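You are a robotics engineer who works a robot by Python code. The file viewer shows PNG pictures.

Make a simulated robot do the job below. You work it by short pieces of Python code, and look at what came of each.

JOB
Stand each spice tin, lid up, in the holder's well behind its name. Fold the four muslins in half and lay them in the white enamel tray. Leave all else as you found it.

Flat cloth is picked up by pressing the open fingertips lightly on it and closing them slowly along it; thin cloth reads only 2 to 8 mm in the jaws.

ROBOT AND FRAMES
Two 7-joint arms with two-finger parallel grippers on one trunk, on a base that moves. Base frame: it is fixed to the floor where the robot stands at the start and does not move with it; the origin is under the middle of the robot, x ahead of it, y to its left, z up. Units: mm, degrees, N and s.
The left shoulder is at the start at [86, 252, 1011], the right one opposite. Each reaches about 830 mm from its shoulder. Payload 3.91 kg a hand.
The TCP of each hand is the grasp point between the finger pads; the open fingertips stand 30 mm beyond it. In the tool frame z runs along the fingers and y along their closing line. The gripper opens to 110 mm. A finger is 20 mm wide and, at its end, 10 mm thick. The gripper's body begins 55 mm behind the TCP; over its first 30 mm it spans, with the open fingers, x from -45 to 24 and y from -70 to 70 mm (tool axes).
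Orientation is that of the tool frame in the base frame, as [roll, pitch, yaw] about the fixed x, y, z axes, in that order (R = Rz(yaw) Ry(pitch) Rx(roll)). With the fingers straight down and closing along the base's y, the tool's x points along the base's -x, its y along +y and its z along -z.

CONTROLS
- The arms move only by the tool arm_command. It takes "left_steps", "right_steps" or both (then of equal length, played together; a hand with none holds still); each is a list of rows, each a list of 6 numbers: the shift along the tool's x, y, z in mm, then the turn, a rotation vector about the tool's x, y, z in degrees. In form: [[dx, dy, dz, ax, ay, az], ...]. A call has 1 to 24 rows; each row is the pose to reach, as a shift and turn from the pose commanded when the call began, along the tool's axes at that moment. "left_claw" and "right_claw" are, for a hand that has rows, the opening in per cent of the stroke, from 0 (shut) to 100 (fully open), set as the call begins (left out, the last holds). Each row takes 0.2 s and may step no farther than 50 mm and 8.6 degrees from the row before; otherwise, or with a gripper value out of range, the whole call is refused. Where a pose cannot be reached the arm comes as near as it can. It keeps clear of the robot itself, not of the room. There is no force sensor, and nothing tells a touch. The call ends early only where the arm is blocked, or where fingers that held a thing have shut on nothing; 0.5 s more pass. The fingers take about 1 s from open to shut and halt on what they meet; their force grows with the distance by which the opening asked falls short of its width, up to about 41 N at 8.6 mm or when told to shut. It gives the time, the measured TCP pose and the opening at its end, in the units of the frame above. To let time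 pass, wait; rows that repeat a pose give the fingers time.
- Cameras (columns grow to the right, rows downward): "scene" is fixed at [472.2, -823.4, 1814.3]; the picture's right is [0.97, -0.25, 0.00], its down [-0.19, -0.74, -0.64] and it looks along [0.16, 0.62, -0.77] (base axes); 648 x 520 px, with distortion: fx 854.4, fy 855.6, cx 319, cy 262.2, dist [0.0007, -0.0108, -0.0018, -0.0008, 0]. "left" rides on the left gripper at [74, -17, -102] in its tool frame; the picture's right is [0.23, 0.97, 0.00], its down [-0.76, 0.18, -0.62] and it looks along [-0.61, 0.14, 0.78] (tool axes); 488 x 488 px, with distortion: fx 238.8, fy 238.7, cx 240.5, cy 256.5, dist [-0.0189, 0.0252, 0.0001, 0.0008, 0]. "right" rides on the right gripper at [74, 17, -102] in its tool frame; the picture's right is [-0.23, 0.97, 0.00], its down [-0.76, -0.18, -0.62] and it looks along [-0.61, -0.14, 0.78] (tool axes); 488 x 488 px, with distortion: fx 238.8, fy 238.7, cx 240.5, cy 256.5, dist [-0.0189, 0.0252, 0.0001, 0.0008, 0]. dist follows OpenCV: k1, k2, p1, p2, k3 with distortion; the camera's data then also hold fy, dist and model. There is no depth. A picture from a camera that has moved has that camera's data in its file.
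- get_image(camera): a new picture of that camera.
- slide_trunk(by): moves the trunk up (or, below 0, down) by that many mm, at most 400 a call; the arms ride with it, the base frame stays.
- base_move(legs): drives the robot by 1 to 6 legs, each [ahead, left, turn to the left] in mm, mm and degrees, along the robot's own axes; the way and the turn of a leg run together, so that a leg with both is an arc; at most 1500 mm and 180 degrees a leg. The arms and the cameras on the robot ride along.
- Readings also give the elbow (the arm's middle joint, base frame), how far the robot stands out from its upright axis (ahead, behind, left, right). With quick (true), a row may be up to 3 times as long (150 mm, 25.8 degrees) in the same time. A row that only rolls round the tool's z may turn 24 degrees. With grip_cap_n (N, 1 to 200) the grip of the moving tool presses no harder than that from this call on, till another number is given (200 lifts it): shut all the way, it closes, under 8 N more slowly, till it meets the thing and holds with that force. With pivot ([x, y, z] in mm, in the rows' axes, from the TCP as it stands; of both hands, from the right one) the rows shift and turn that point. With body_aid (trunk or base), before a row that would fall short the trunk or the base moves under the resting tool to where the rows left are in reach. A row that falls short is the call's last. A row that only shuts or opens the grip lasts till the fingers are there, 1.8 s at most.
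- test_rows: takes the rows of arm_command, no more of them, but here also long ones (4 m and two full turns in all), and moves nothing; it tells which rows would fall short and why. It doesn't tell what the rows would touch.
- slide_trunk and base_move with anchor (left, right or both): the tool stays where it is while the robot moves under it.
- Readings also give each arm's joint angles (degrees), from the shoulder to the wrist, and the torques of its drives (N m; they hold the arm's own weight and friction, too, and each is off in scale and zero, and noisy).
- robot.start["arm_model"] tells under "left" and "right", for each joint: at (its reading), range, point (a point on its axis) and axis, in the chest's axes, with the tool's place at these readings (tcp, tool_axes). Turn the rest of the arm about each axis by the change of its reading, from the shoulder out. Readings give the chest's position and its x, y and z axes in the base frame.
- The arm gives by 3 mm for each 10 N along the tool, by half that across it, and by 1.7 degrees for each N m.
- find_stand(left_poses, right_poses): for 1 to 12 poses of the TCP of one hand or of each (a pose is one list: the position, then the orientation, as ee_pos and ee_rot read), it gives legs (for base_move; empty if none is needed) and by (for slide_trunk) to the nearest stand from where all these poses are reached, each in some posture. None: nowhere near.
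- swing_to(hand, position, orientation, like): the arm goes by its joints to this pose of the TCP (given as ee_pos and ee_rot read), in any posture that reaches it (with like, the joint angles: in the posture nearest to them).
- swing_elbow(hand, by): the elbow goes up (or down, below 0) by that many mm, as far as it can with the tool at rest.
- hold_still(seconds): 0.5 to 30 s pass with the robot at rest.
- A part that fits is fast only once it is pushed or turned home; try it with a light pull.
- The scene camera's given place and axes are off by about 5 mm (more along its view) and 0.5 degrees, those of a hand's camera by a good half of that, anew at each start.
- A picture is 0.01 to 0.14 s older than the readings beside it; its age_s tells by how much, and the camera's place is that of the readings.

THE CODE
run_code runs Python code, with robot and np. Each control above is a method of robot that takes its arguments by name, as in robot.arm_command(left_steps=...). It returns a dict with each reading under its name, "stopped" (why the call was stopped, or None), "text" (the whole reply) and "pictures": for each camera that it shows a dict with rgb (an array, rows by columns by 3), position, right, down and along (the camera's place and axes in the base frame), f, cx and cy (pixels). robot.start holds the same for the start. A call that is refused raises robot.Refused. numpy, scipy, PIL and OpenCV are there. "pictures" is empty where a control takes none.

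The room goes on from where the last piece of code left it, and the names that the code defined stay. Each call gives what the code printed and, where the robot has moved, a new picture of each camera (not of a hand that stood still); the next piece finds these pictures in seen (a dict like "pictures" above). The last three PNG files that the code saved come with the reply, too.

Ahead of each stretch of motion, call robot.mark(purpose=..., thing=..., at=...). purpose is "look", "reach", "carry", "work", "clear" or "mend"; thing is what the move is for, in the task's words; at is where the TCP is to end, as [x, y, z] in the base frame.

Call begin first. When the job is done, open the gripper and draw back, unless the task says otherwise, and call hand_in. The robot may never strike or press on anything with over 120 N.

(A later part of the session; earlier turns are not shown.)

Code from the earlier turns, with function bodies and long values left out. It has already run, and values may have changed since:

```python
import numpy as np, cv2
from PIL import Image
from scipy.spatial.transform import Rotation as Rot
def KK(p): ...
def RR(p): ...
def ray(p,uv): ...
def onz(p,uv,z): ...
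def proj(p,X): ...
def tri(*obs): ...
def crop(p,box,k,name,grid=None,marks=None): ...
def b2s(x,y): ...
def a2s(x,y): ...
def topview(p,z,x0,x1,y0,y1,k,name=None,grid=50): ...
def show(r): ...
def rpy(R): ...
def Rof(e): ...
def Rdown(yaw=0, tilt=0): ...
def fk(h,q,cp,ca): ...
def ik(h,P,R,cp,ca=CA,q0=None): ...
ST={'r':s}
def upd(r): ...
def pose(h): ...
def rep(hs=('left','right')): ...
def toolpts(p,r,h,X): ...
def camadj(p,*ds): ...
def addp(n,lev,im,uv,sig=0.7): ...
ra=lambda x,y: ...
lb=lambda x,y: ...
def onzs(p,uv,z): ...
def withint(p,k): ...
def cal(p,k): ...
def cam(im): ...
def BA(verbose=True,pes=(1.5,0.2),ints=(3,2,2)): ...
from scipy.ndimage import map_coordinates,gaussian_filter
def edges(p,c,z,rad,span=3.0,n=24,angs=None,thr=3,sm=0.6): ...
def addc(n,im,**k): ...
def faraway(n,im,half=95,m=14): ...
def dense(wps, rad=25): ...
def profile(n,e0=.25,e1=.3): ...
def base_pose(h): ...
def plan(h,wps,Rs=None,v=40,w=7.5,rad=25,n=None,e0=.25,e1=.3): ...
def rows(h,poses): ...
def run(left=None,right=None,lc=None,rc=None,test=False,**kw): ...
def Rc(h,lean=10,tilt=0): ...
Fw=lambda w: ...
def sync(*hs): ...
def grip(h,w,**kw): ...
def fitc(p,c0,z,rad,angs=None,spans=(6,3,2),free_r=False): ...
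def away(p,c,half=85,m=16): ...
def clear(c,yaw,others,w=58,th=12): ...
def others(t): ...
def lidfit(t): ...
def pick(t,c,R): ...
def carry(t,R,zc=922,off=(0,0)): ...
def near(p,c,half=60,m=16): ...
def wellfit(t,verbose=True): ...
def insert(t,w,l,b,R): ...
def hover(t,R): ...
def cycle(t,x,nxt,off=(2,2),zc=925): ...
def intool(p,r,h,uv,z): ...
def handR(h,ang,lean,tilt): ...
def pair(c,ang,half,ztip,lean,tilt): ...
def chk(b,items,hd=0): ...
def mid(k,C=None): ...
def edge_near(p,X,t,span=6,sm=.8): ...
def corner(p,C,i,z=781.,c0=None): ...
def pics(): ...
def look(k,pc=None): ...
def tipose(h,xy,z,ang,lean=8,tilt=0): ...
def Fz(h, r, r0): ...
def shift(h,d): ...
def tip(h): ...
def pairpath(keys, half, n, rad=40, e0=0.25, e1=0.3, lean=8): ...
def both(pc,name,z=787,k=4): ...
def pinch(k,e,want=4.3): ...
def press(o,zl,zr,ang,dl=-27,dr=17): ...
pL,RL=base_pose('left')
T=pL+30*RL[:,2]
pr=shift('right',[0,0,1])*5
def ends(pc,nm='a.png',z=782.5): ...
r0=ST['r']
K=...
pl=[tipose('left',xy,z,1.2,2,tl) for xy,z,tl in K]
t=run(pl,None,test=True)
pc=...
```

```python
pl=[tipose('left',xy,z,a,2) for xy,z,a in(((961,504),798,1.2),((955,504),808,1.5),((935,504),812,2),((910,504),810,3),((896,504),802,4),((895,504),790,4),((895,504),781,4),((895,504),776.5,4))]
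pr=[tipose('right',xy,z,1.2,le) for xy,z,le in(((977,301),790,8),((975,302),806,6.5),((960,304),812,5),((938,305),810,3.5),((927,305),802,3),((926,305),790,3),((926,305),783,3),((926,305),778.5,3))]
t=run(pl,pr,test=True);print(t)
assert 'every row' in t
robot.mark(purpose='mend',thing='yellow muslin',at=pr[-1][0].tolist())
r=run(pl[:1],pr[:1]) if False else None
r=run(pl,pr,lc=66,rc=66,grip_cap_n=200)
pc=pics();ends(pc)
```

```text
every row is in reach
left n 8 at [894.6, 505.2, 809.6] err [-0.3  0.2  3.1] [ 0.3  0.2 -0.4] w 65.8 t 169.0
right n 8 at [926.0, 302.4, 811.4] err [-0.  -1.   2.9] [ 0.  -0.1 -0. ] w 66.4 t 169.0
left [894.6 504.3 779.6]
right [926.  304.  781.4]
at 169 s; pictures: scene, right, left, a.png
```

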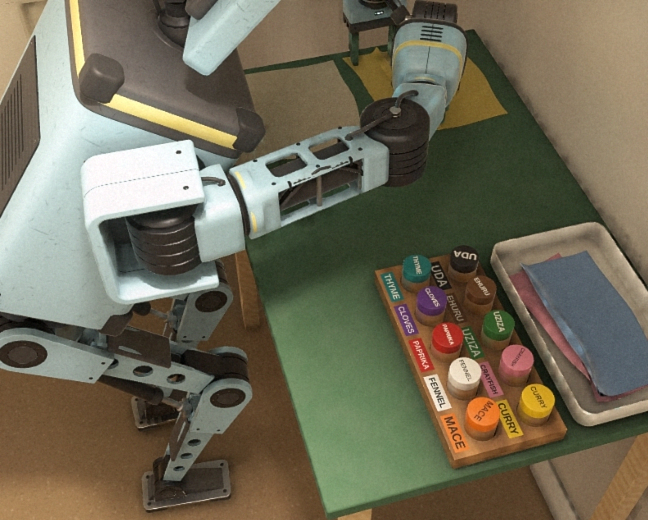

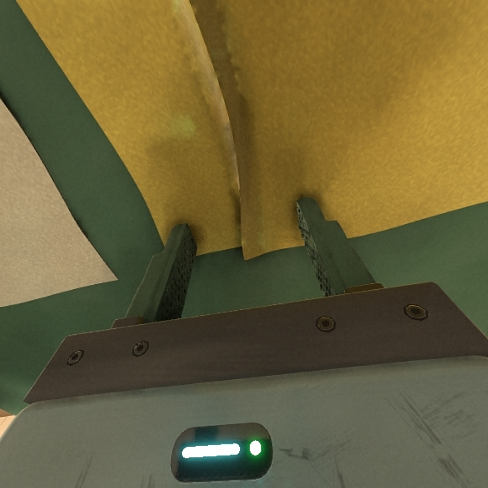

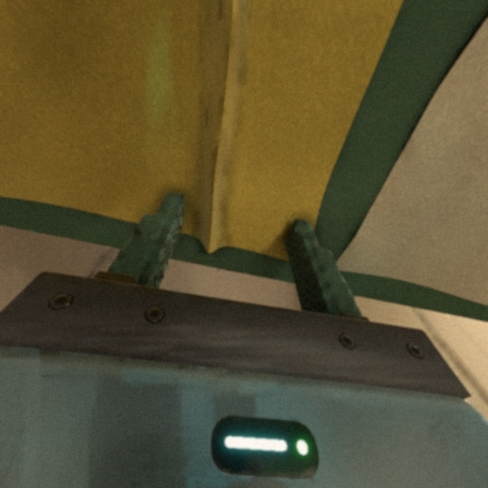

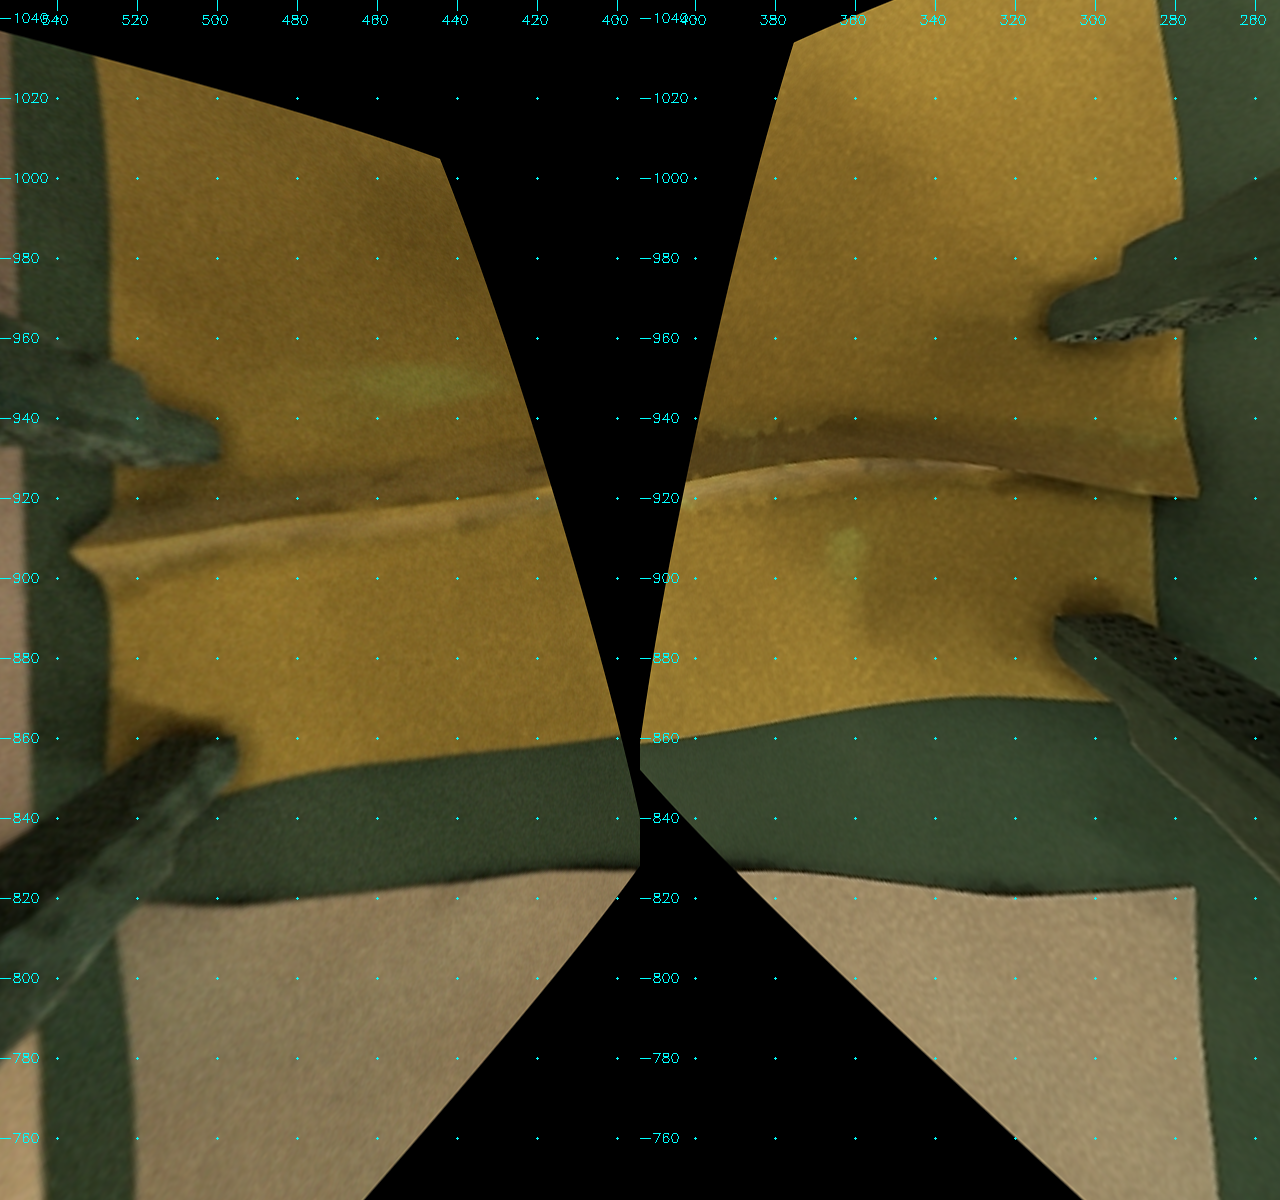

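```python
pl=[tipose('left',xy,z,a,2) for xy,z,a in(((893,504),776.5,4),((891,504),776.5,4),((891,504),776.5,4),((891,504),776.5,4),((891,504),786,4),((898,504),800,4),((922,504),806,4),((945,504),804,4))]
pr=[tipose('right',xy,z,a,3) for xy,z,a in(((922,305),778.5,1.2),((918,305),778.5,1.2),((918,305),778.5,1.2),((918,305),778.5,1.2),((918,305),788,1.2),((926,305),802,2),((950,305),808,3),((973,305),806,4))]
t=run(pl,pr,test=True);print(t);assert 'every row' in t
r=run(pl,pr,lc=92,rc=92,grip_cap_n=30)
pc=pics();ends(pc)
```

```text
right hand would fall short: row 8 (row 8: the arm would meet the robot's body; short by 15.0 mm and 1.0 degrees; no clear posture reaches the last pose from here; it does with the base 100.0 mm ahead and 0.0 to the left; it does with the tool turned by [11.0, -10.0, -1.0] degrees about the base axes; with body_aid the robot looks for a place from which the rows are in reach)
Traceback (most recent call last):
  File "code58", line 4, in <module>
    t=run(pl,pr,test=True);print(t);assert 'every row' in t
                                           ^^^^^^^^^^^^^^^^
AssertionError
at 169 s; pictures: scene
```

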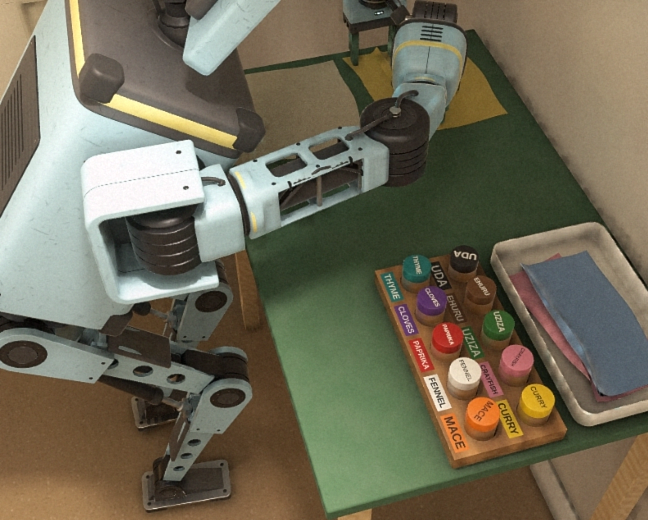

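```python
pr=[tipose('right',xy,z,a,le) for xy,z,a,le in(((922,305),778.5,1.2,3),((918,305),778.5,1.2,3),((918,305),778.5,1.2,3),((918,305),778.5,1.2,3),((918,305),788,1.2,3),((926,304),802,2,4.5),((950,303),808,3,6),((973,302),806,4,7))]
t=run(pl,pr,test=True);print(t);assert 'every row' in t
r=run(pl,pr,lc=92,rc=92,grip_cap_n=30)
pc=pics();ends(pc)
```

```text
every row is in reach
left n 8 at [945.0, 505.0, 834.2] err [ 0.1 -0.   0.2] [ 0.1 -0.1 -0.4] w 91.9 t 171.1
right n 8 at [973.8, 297.0, 836.2] err [ 0.5 -1.4  0.4] [0.2 0.2 0.2] w 92.4 t 171.1
left [945.1 504.  804.2]
right [973.4 300.7 806.4]
at 171 s; pictures: scene, right, left, a.png
```

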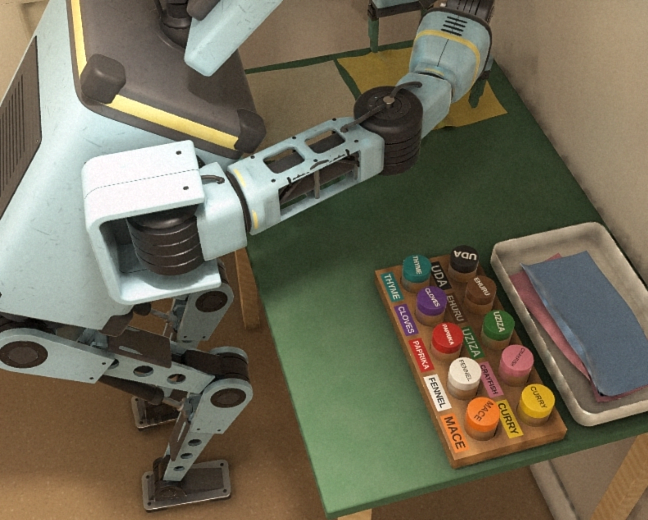

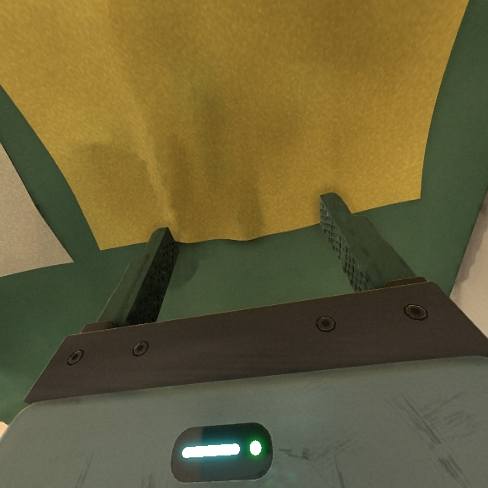

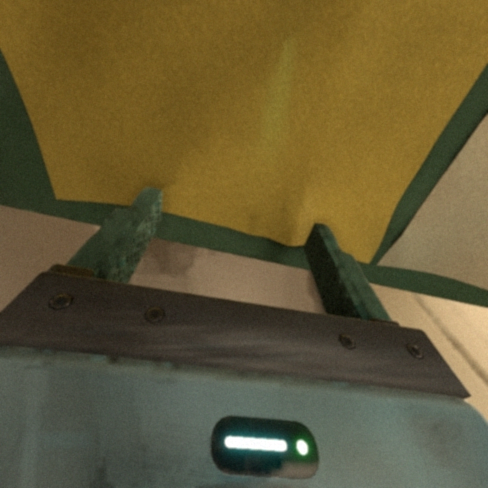

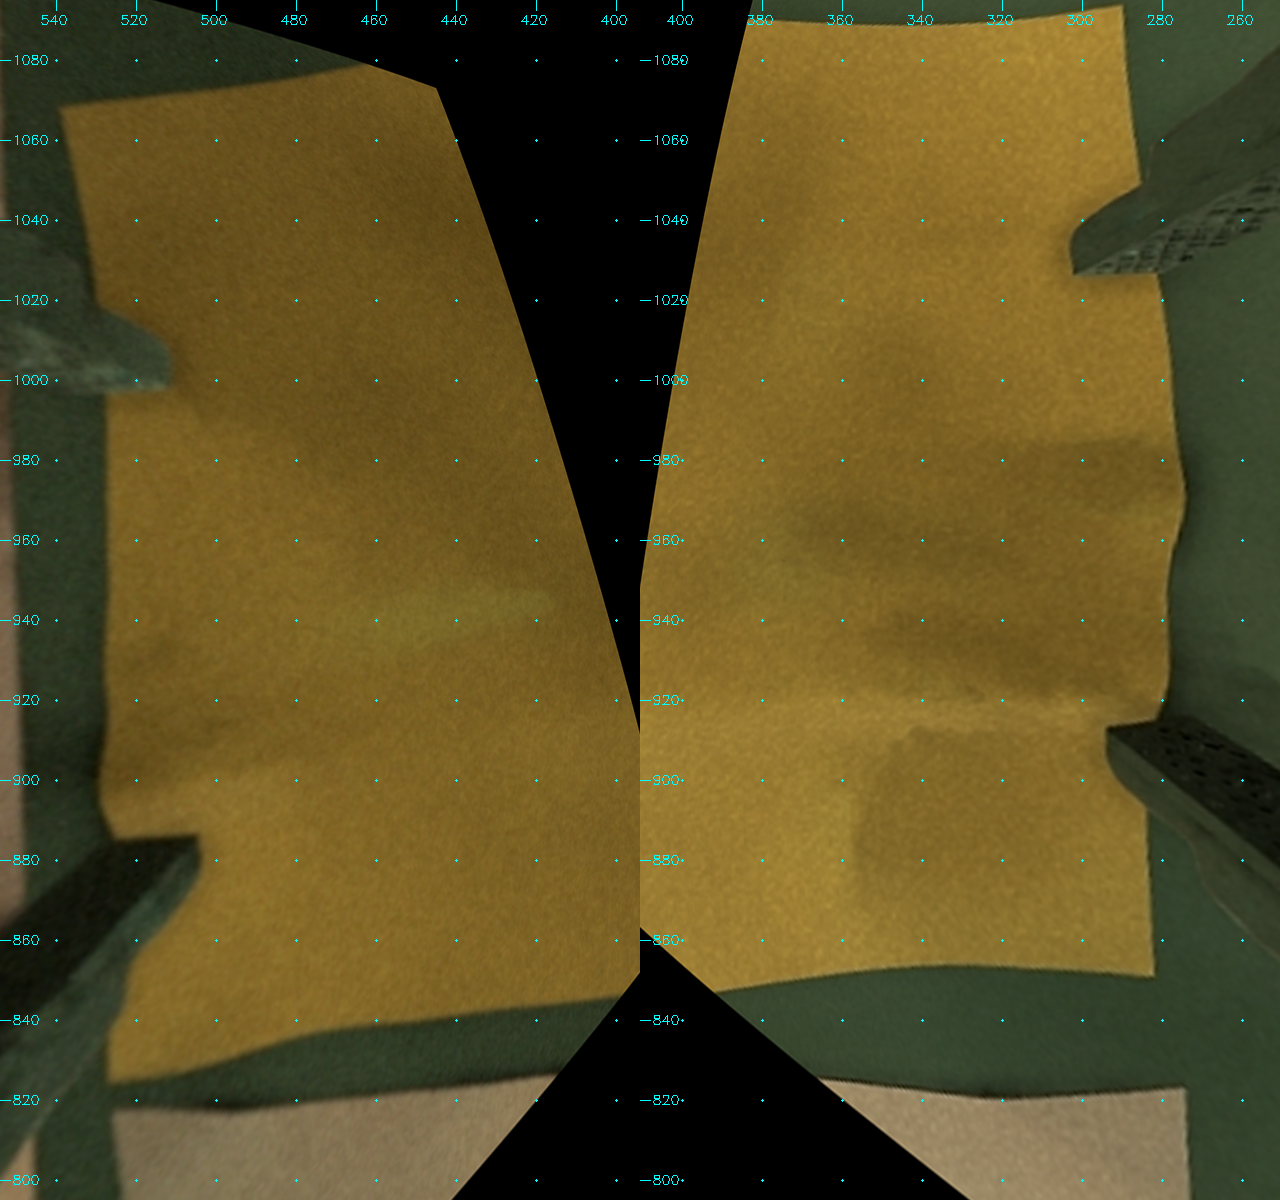

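```python
sync('left','right');r0=ST['r']
pl=[tipose('left',xy,z,4,2) for xy,z in(((944,503.5),802),((943,503),797),((942.5,503),790),((942.5,503),783),((942.5,503),778),((942.5,503),775.6))]
pr=[tipose('right',xy,z,4,7) for xy,z in(((972,300.5),804),((970,300.5),799),((969,300.5),792),((969,300.5),785),((969,300.5),780),((969,300.5),778))]
t=run(pl,pr,test=True);print(t);assert 'every row' in t
robot.mark(purpose='mend',thing='yellow muslin',at=pr[-1][0].tolist())
r=run(pl,pr,lc=52,rc=52,grip_cap_n=200);print(Fz('left',r,r0),Fz('right',r,r0))
e=[r[h+'_ee_pos'][2]-base_pose(h)[0][2] for h in('left','right')];print(e)
if min(e)>2.5 and max(e)<6.5 and max(r['left_width'],r['right_width'])<54:
    pc=pinch('yellow',e);ends(pc)
```

```text
every row is in reach
left n 6 at [942.2, 503.9, 809.4] err [-0.2 -0.1  3.8] [ 0.2 -0.1  0.1] w 51.8 t 172.5
right n 6 at [968.6, 297.0, 812.2] err [-0.7  0.1  4.4] [ 0.1 -0.3 -0.3] w 52.4 t 172.5
[-1.   0.7 10.8] [ 1.  -0.  10.8]
[np.float64(3.818275189427027), np.float64(4.423615450760394)]
left n 8 at [940.9, 503.9, 809.1] err [-1.5 -0.1  4. ] [0.4 0.1 0.4] w 2.2 t 176.3
right n 8 at [968.5, 296.8, 812.2] err [-0.8 -0.1  4.3] [-0.3 -0.4 -0. ] w 2.2 t 176.3
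left [940.9 503.1 779.1]
right [968.5 300.3 782.4]
Traceback (most recent call last):
  File "code60", line 10, in <module>
    pc=pinch('yellow',e);ends(pc)
  File "code48", line 15, in pinch
    A=np.hstack([np.array(Image.open(n)) for n in('a.png','b.png')]);import os;os.remove('b.png');Image.fromarray(A).save('a.png')
ValueError: all the input array dimensions except for the concatenation axis must match exactly, but along dimension 0, the array at index 0 has size 900 and the array at index 1 has size 901
at 176 s; pictures: scene, right, left, a.png, b.png
```

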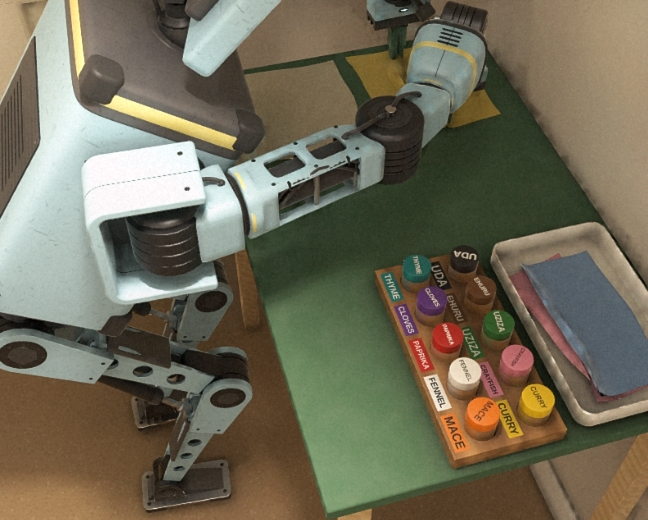

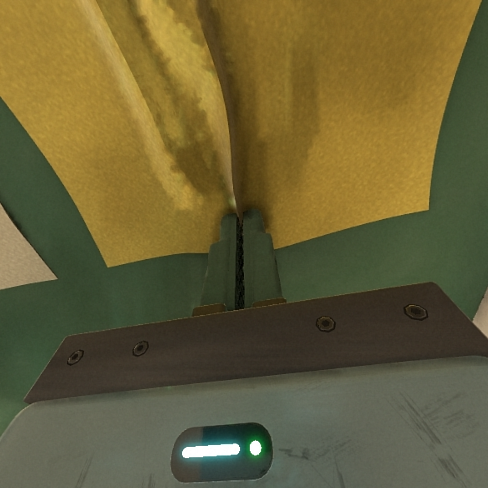

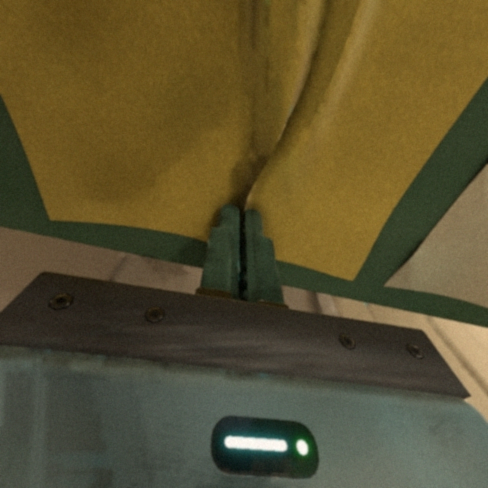

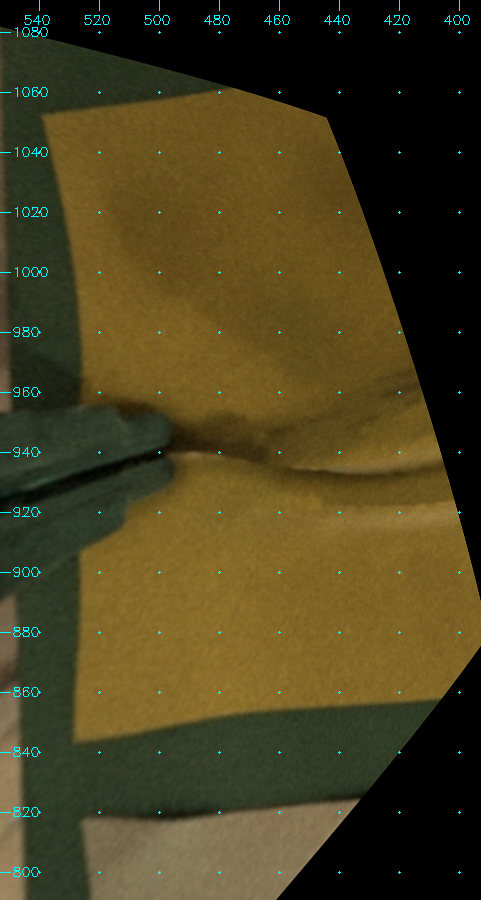

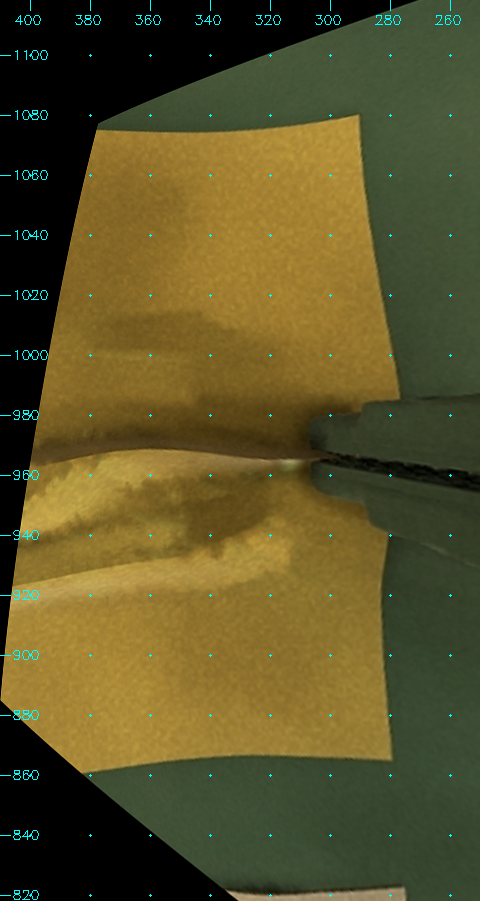

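```python
def blend(h,poses,frac=.5):
    p0,R0_=base_pose(h);n=len(poses);out=[]
    D=Rot.from_matrix(R0_@poses[0][1].T).as_rotvec()
    for i,(p,R) in enumerate(poses):
        f=max(0,1-(i+1)/(n*frac));T=p+30*R[:,2];R2=Rot.from_rotvec(D*f).as_matrix()@R;out.append((T-30*R2[:,2],R2))
    return out
pl,pr=pairpath([(955,400,900,5,5),(962,392,957,3,10),(1000,330,960,2,15)],101.5,13,rad=[30,30],e0=.3,e1=.25)
pl,pr=blend('left',pl),blend('right',pr)
t=run(pl,pr,test=True);print(t);assert 'every row' in t
robot.mark(purpose='carry',thing='yellow muslin',at=[987,-295,838])
r=run(pl,pr)
assert min(r['left_width'],r['right_width'])>1.2
r=upd(robot.base_move(legs=[[-10,-235,0]]));sync('left','right');rep()
```

```text
max step 24.8 half0 102.1
every row is in reach
left n 13 at [989.4, 434.7, 988.0] err [ 0.8 -0.6 -0.7] [0.1 0.1 0.6] w 2.2 t 179.5
right n 13 at [995.2, 224.3, 989.1] err [-0.8  0.2  0.4] [-0.2 -0.1 -0.4] w 2.2 t 179.5
left [979.3, 200.0, 988.2] [-165.0, -7.6, -89.6] w 2.2 q [140.8, 42.4, -86.2, 85.7, -84.7, 89.2, -44.3]
right [984.7, -10.3, 989.1] [164.8, -7.5, 93.7] w 2.2 q [140.4, 3.6, -85.2, 63.0, -87.6, 87.5, -32.1]
t 182.9 base [359.3, -39.6, -0.0] chest [428.8, -43.6, 1022.6]
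at 183 s; pictures: scene, right, left
```

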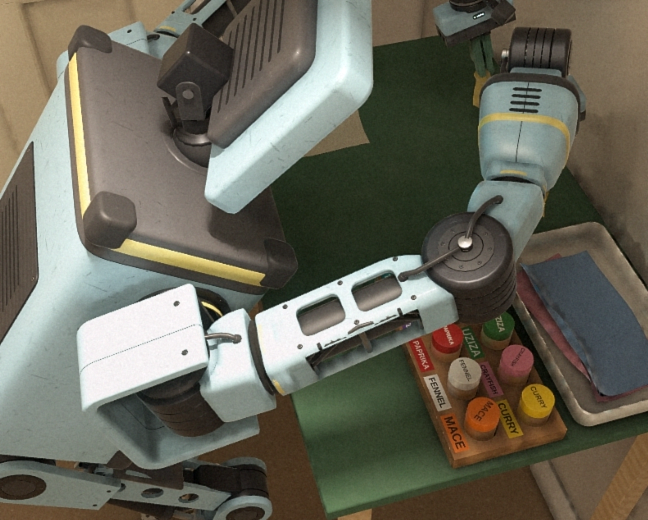

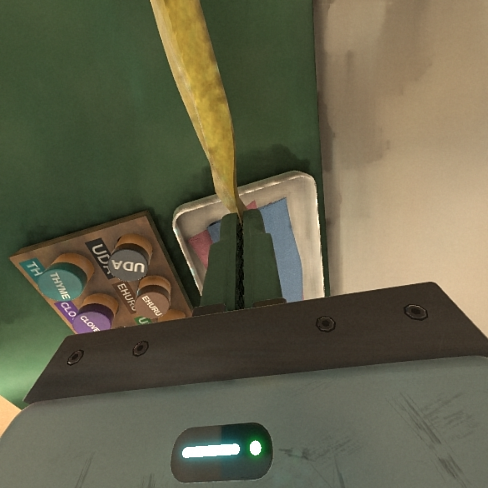

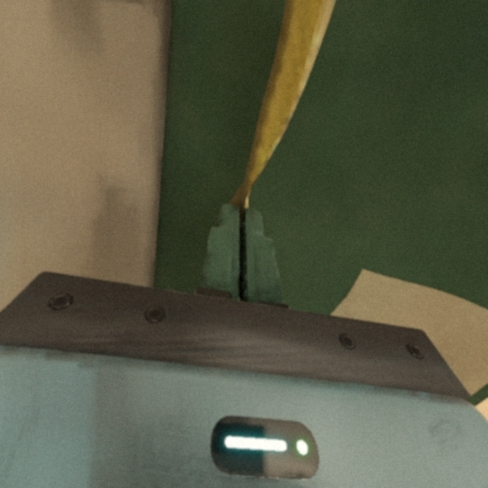

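```python
pl,pr=pairpath([(1090,-188,960,2,27),(1098,-188,930,2,27)],101.5,14,rad=25,e0=.25,e1=.35)
t=run(pl,pr,test=True);print(t);assert 'every row' in t
r=run(pl,pr);pc=pics();both(pc,'b.png',z=812,k=3)
assert min(r['left_width'],r['right_width'])>1.2
pl,pr=pairpath([(1097,-188,913,2,27),(987,-191,808,2,13)],101.5,13,rad=12,e0=.2,e1=.3)
r=run(pl,pr);pc=pics();both(pc,'a.png',z=795)
```

```text
max step 31.1 half0 101.2
every row is in reach
left n 14 at [1081.1, -82.9, 956.0] err [ 0.3 -0.  -0.5] [-0.1  0.1  0.1] w 2.2 t 186.2
right n 14 at [1088.9, -294.1, 956.5] err [ 0.7 -0.   0. ] [-0.  -0.2 -0.1] w 2.2 t 186.2
max step 15.7 half0 101.5
left n 13 at [976.1, -86.1, 836.7] err [-0.5 -0.5 -0.2] [ 0.2 -0.2  0.1] w 2.2 t 190.1
right n 13 at [983.8, -297.2, 836.8] err [-0.2 -0.4 -0.1] [-0.   0.1 -0.1] w 2.2 t 190.1
at 190 s; pictures: scene, right, left, b.png, a.png
```

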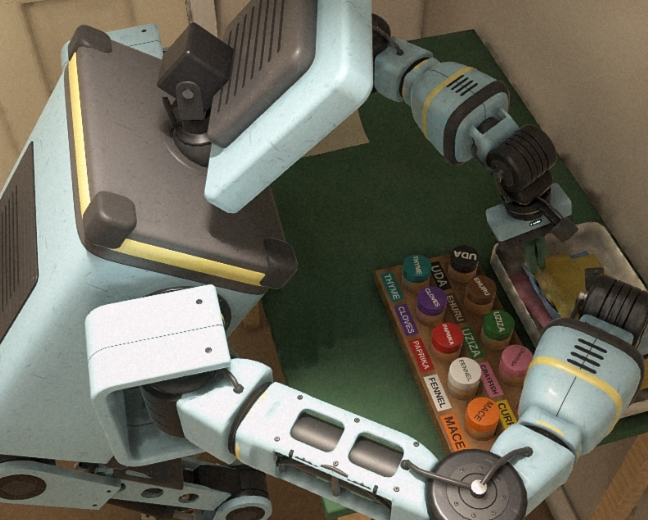

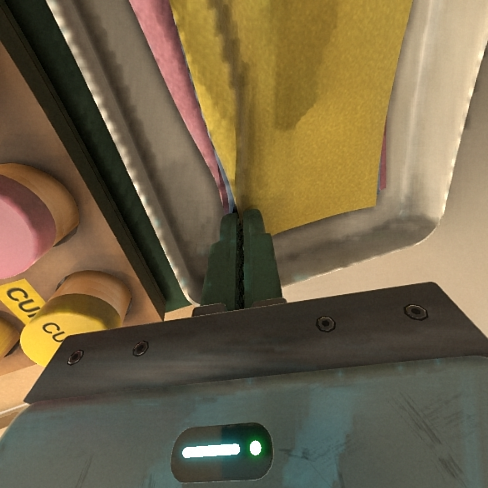

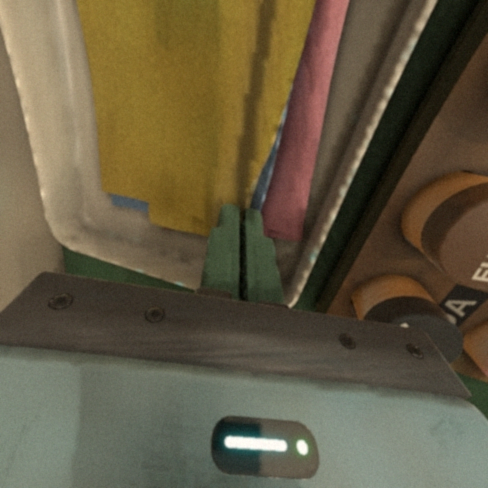

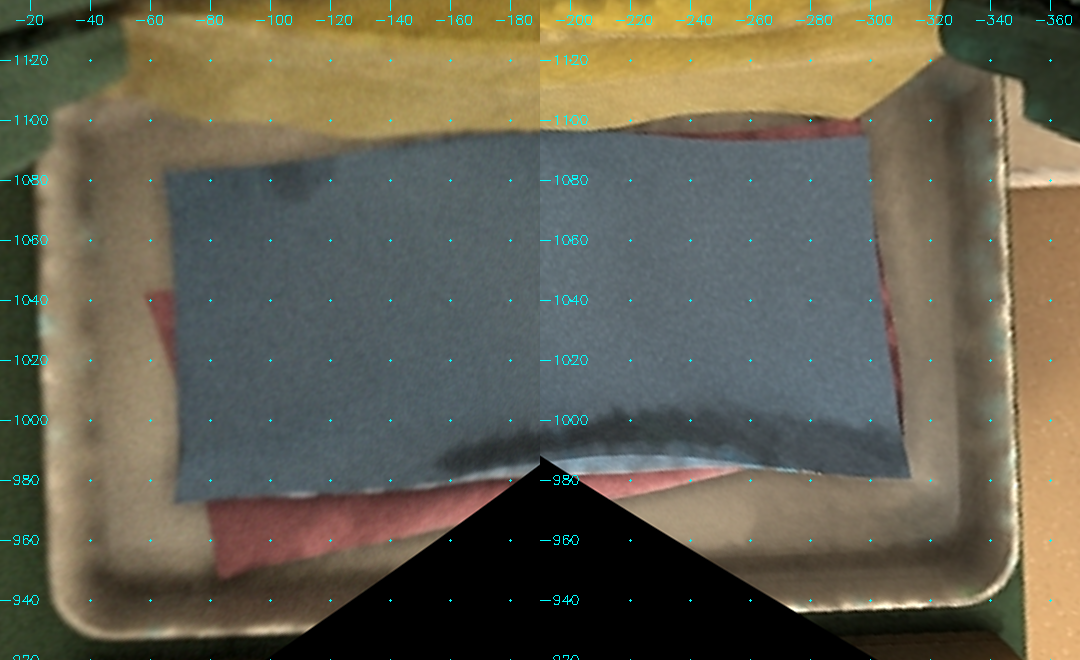

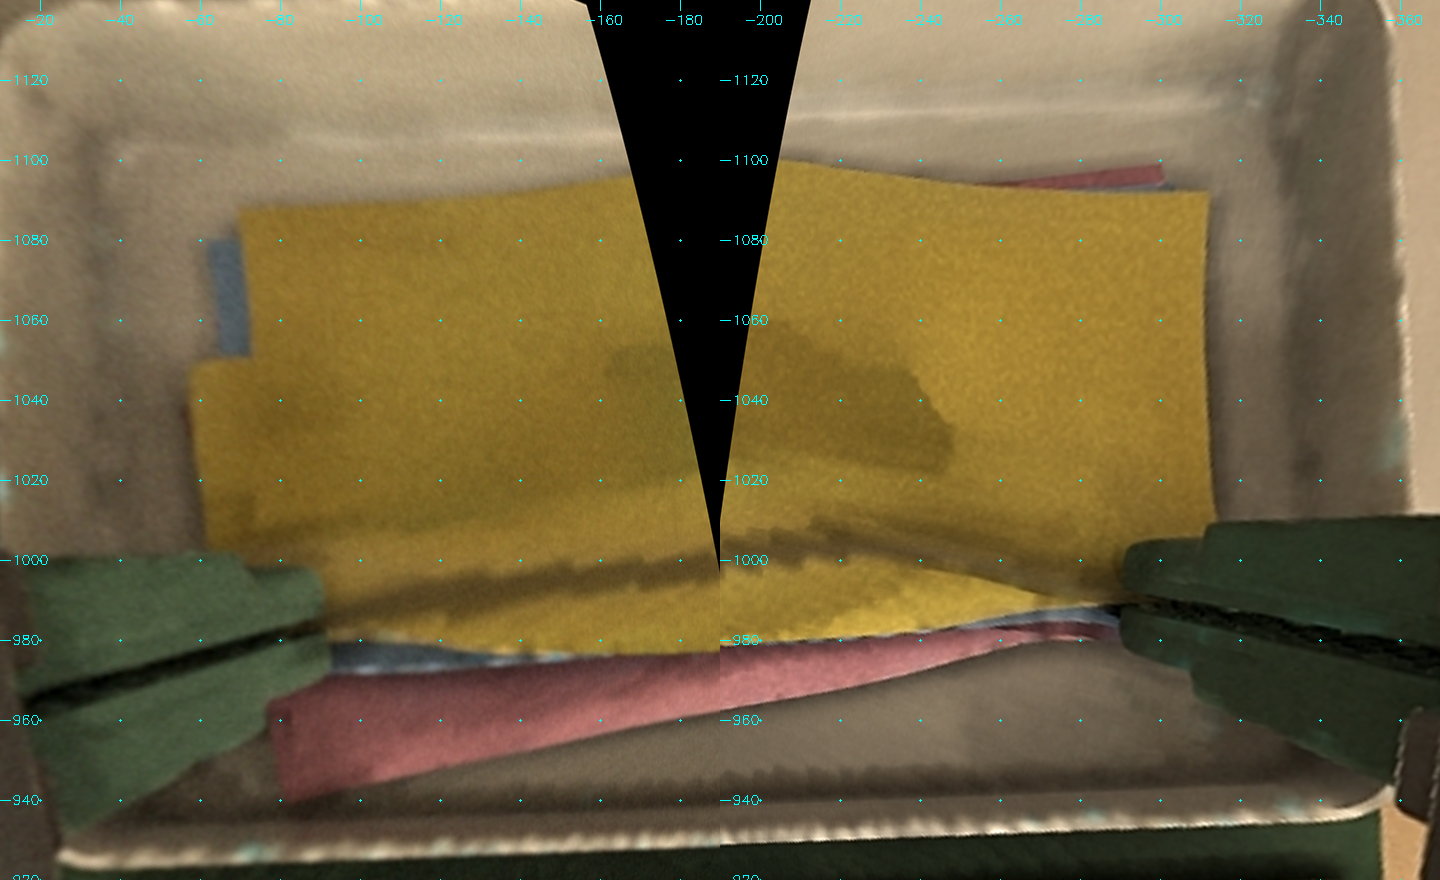

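```python
def avg(h,n=6):
    ps=[robot.get_image(camera=h)['pictures'][h] for _ in range(n)];p=dict(ps[-1]);p['rgb']=np.mean([q['rgb'] for q in ps],0).astype('u1');return cal(p,h)
def enh(p,g=1.8):
    q=dict(p);a=p['rgb'].astype(float);a=a+1.2*(a-gaussian_filter(a,(1.6,1.6,0)));q['rgb']=np.clip(a*g,0,255).astype('u1');return q
L=avg('left');S=avg('scene');Rr=avg('right')
crop(enh(L,1.5),(80,140,300,270),7,'a.png',10);crop(enh(S,2),(510,235,620,310),12,'b.png',10);crop(enh(Rr,1.2),(200,130,420,260),7,'c.png',10)
```

```text
at 190 s; pictures: a.png, b.png, c.png
```

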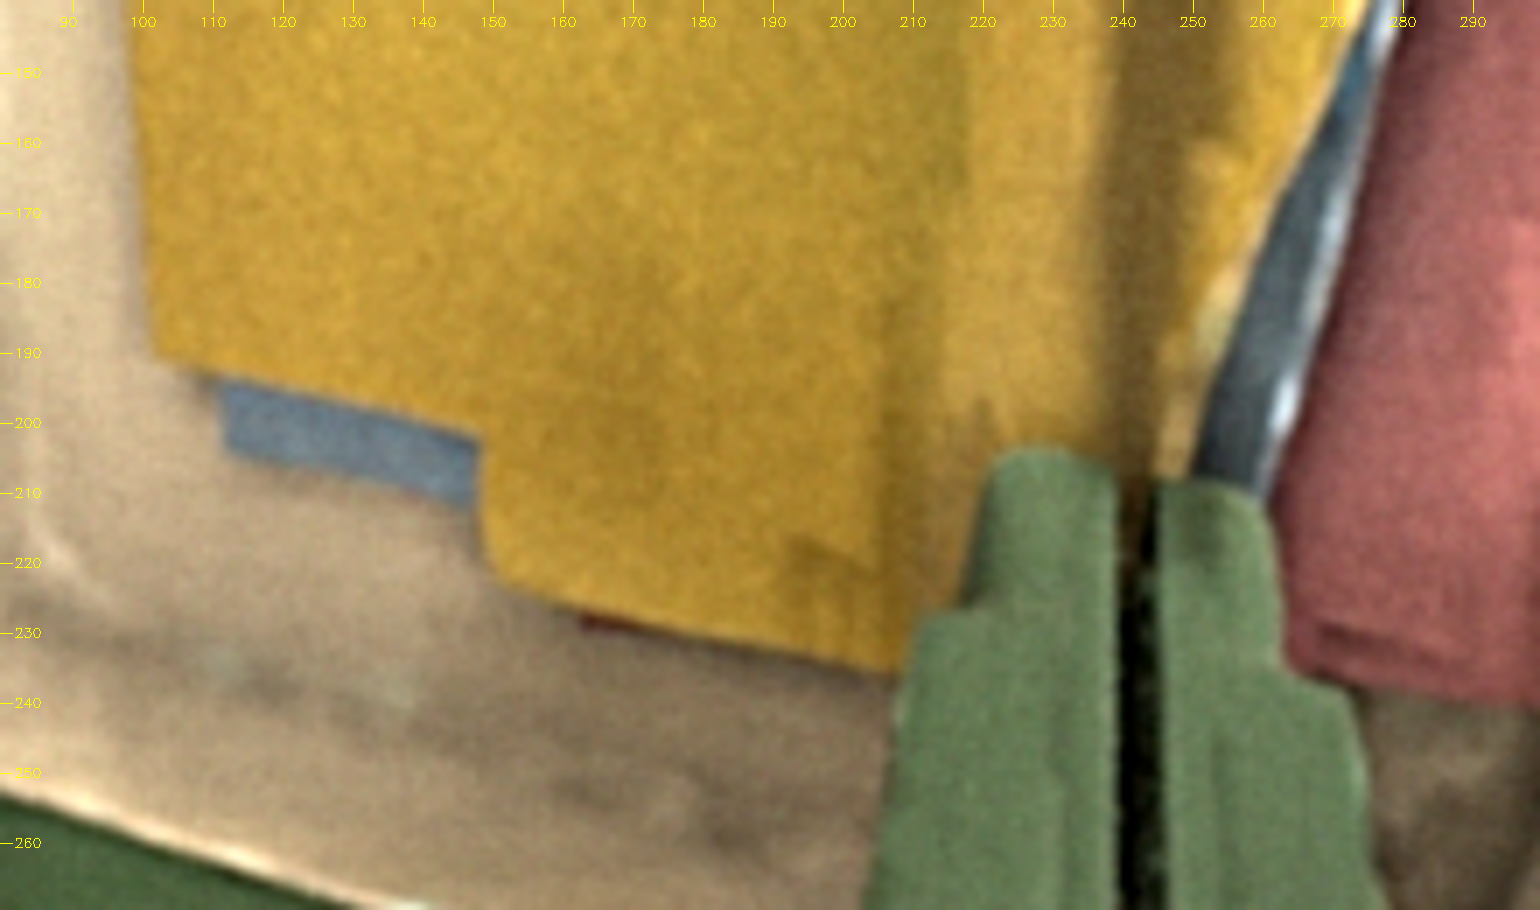

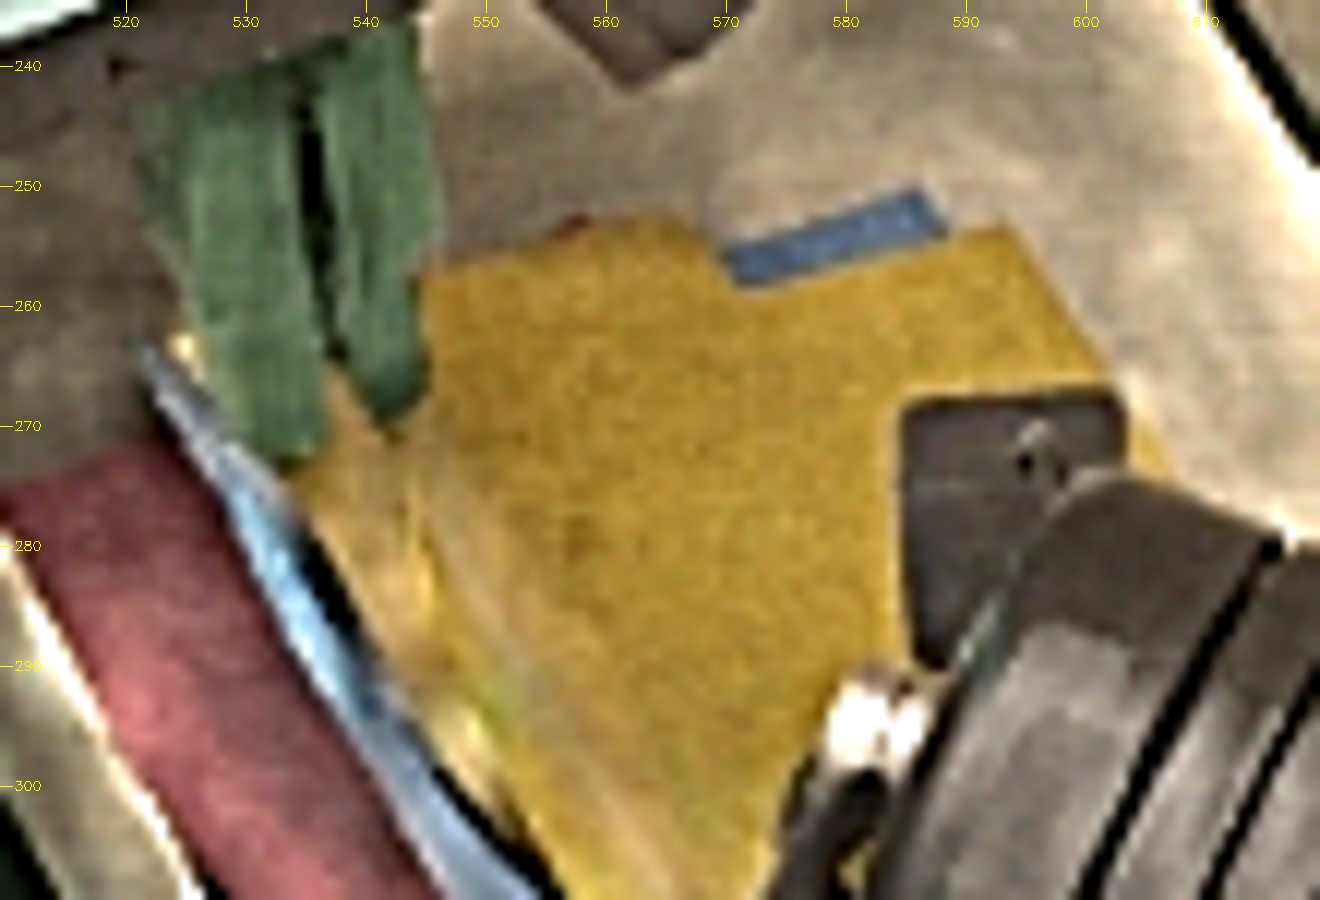

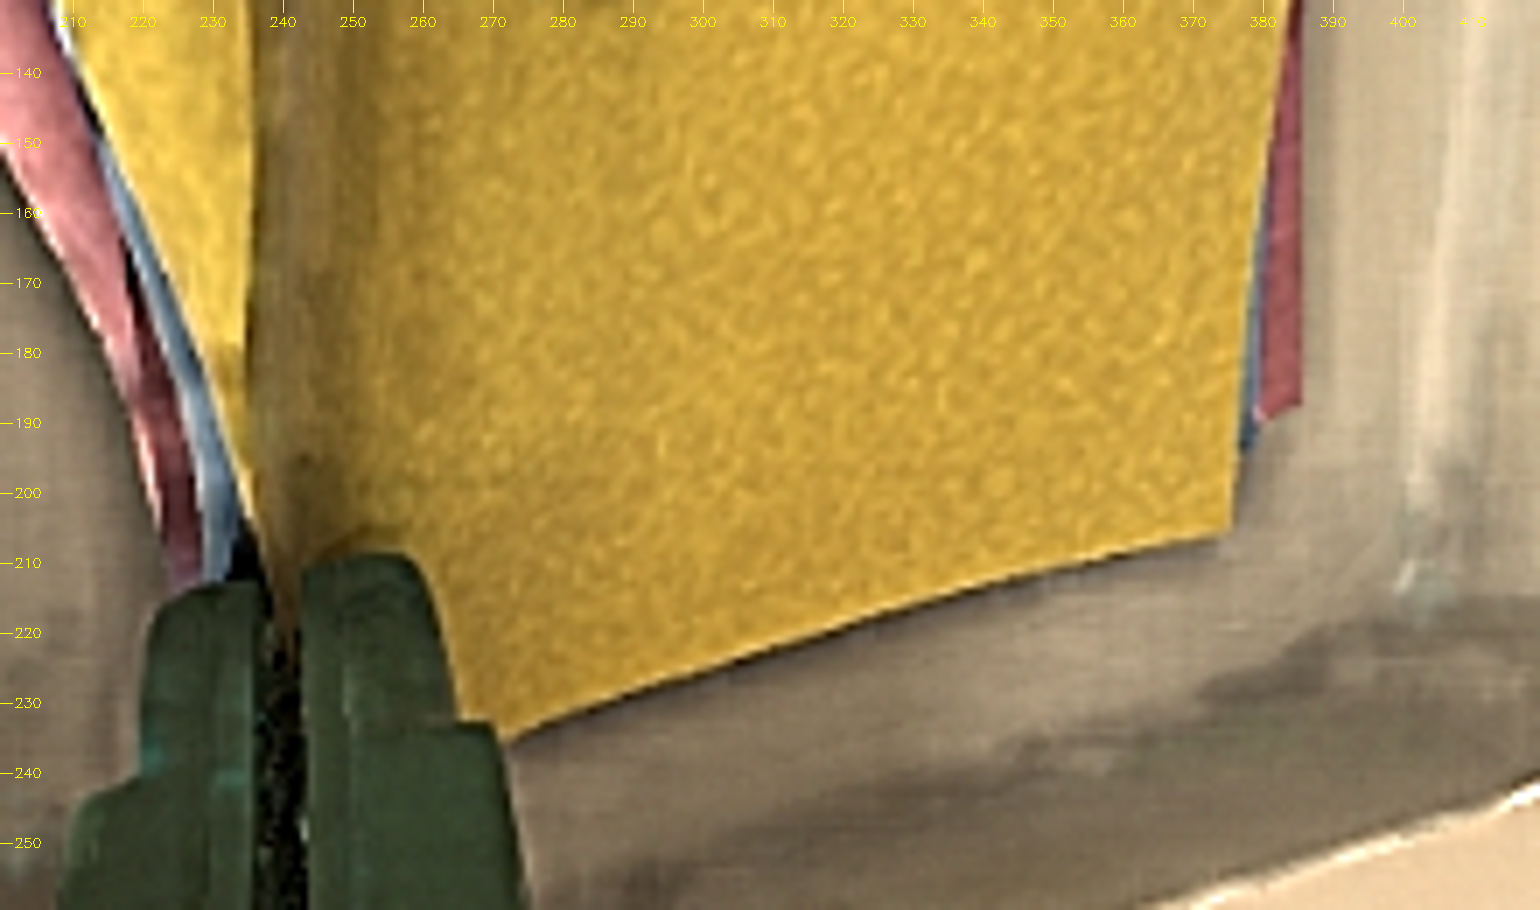

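```python
robot.mark(purpose='work',thing='yellow muslin',at=[965,-297,837])
pl,pr=pairpath([(968,-192,809,2,11)],101.5,4,e0=.3,e1=.3)
r=run(pl,pr);pc={h:avg(h,3) for h in('left','right')};both(pc,'a.png',z=795)
crop(enh(pc['left'],1.5),(80,140,300,270),7,'b.png',10)
```

```text
max step 6.1 half0 101.5
left n 4 at [958.4, -86.9, 838.0] err [-0.2 -0.3 -0.2] [-0.   0.   0.1] w 2.2 t 191.3
right n 4 at [965.8, -297.9, 838.3] err [-0.2 -0.1  0.1] [ 0.1 -0.1 -0.1] w 2.2 t 191.3
at 191 s; pictures: scene, right, left, a.png, b.png
```

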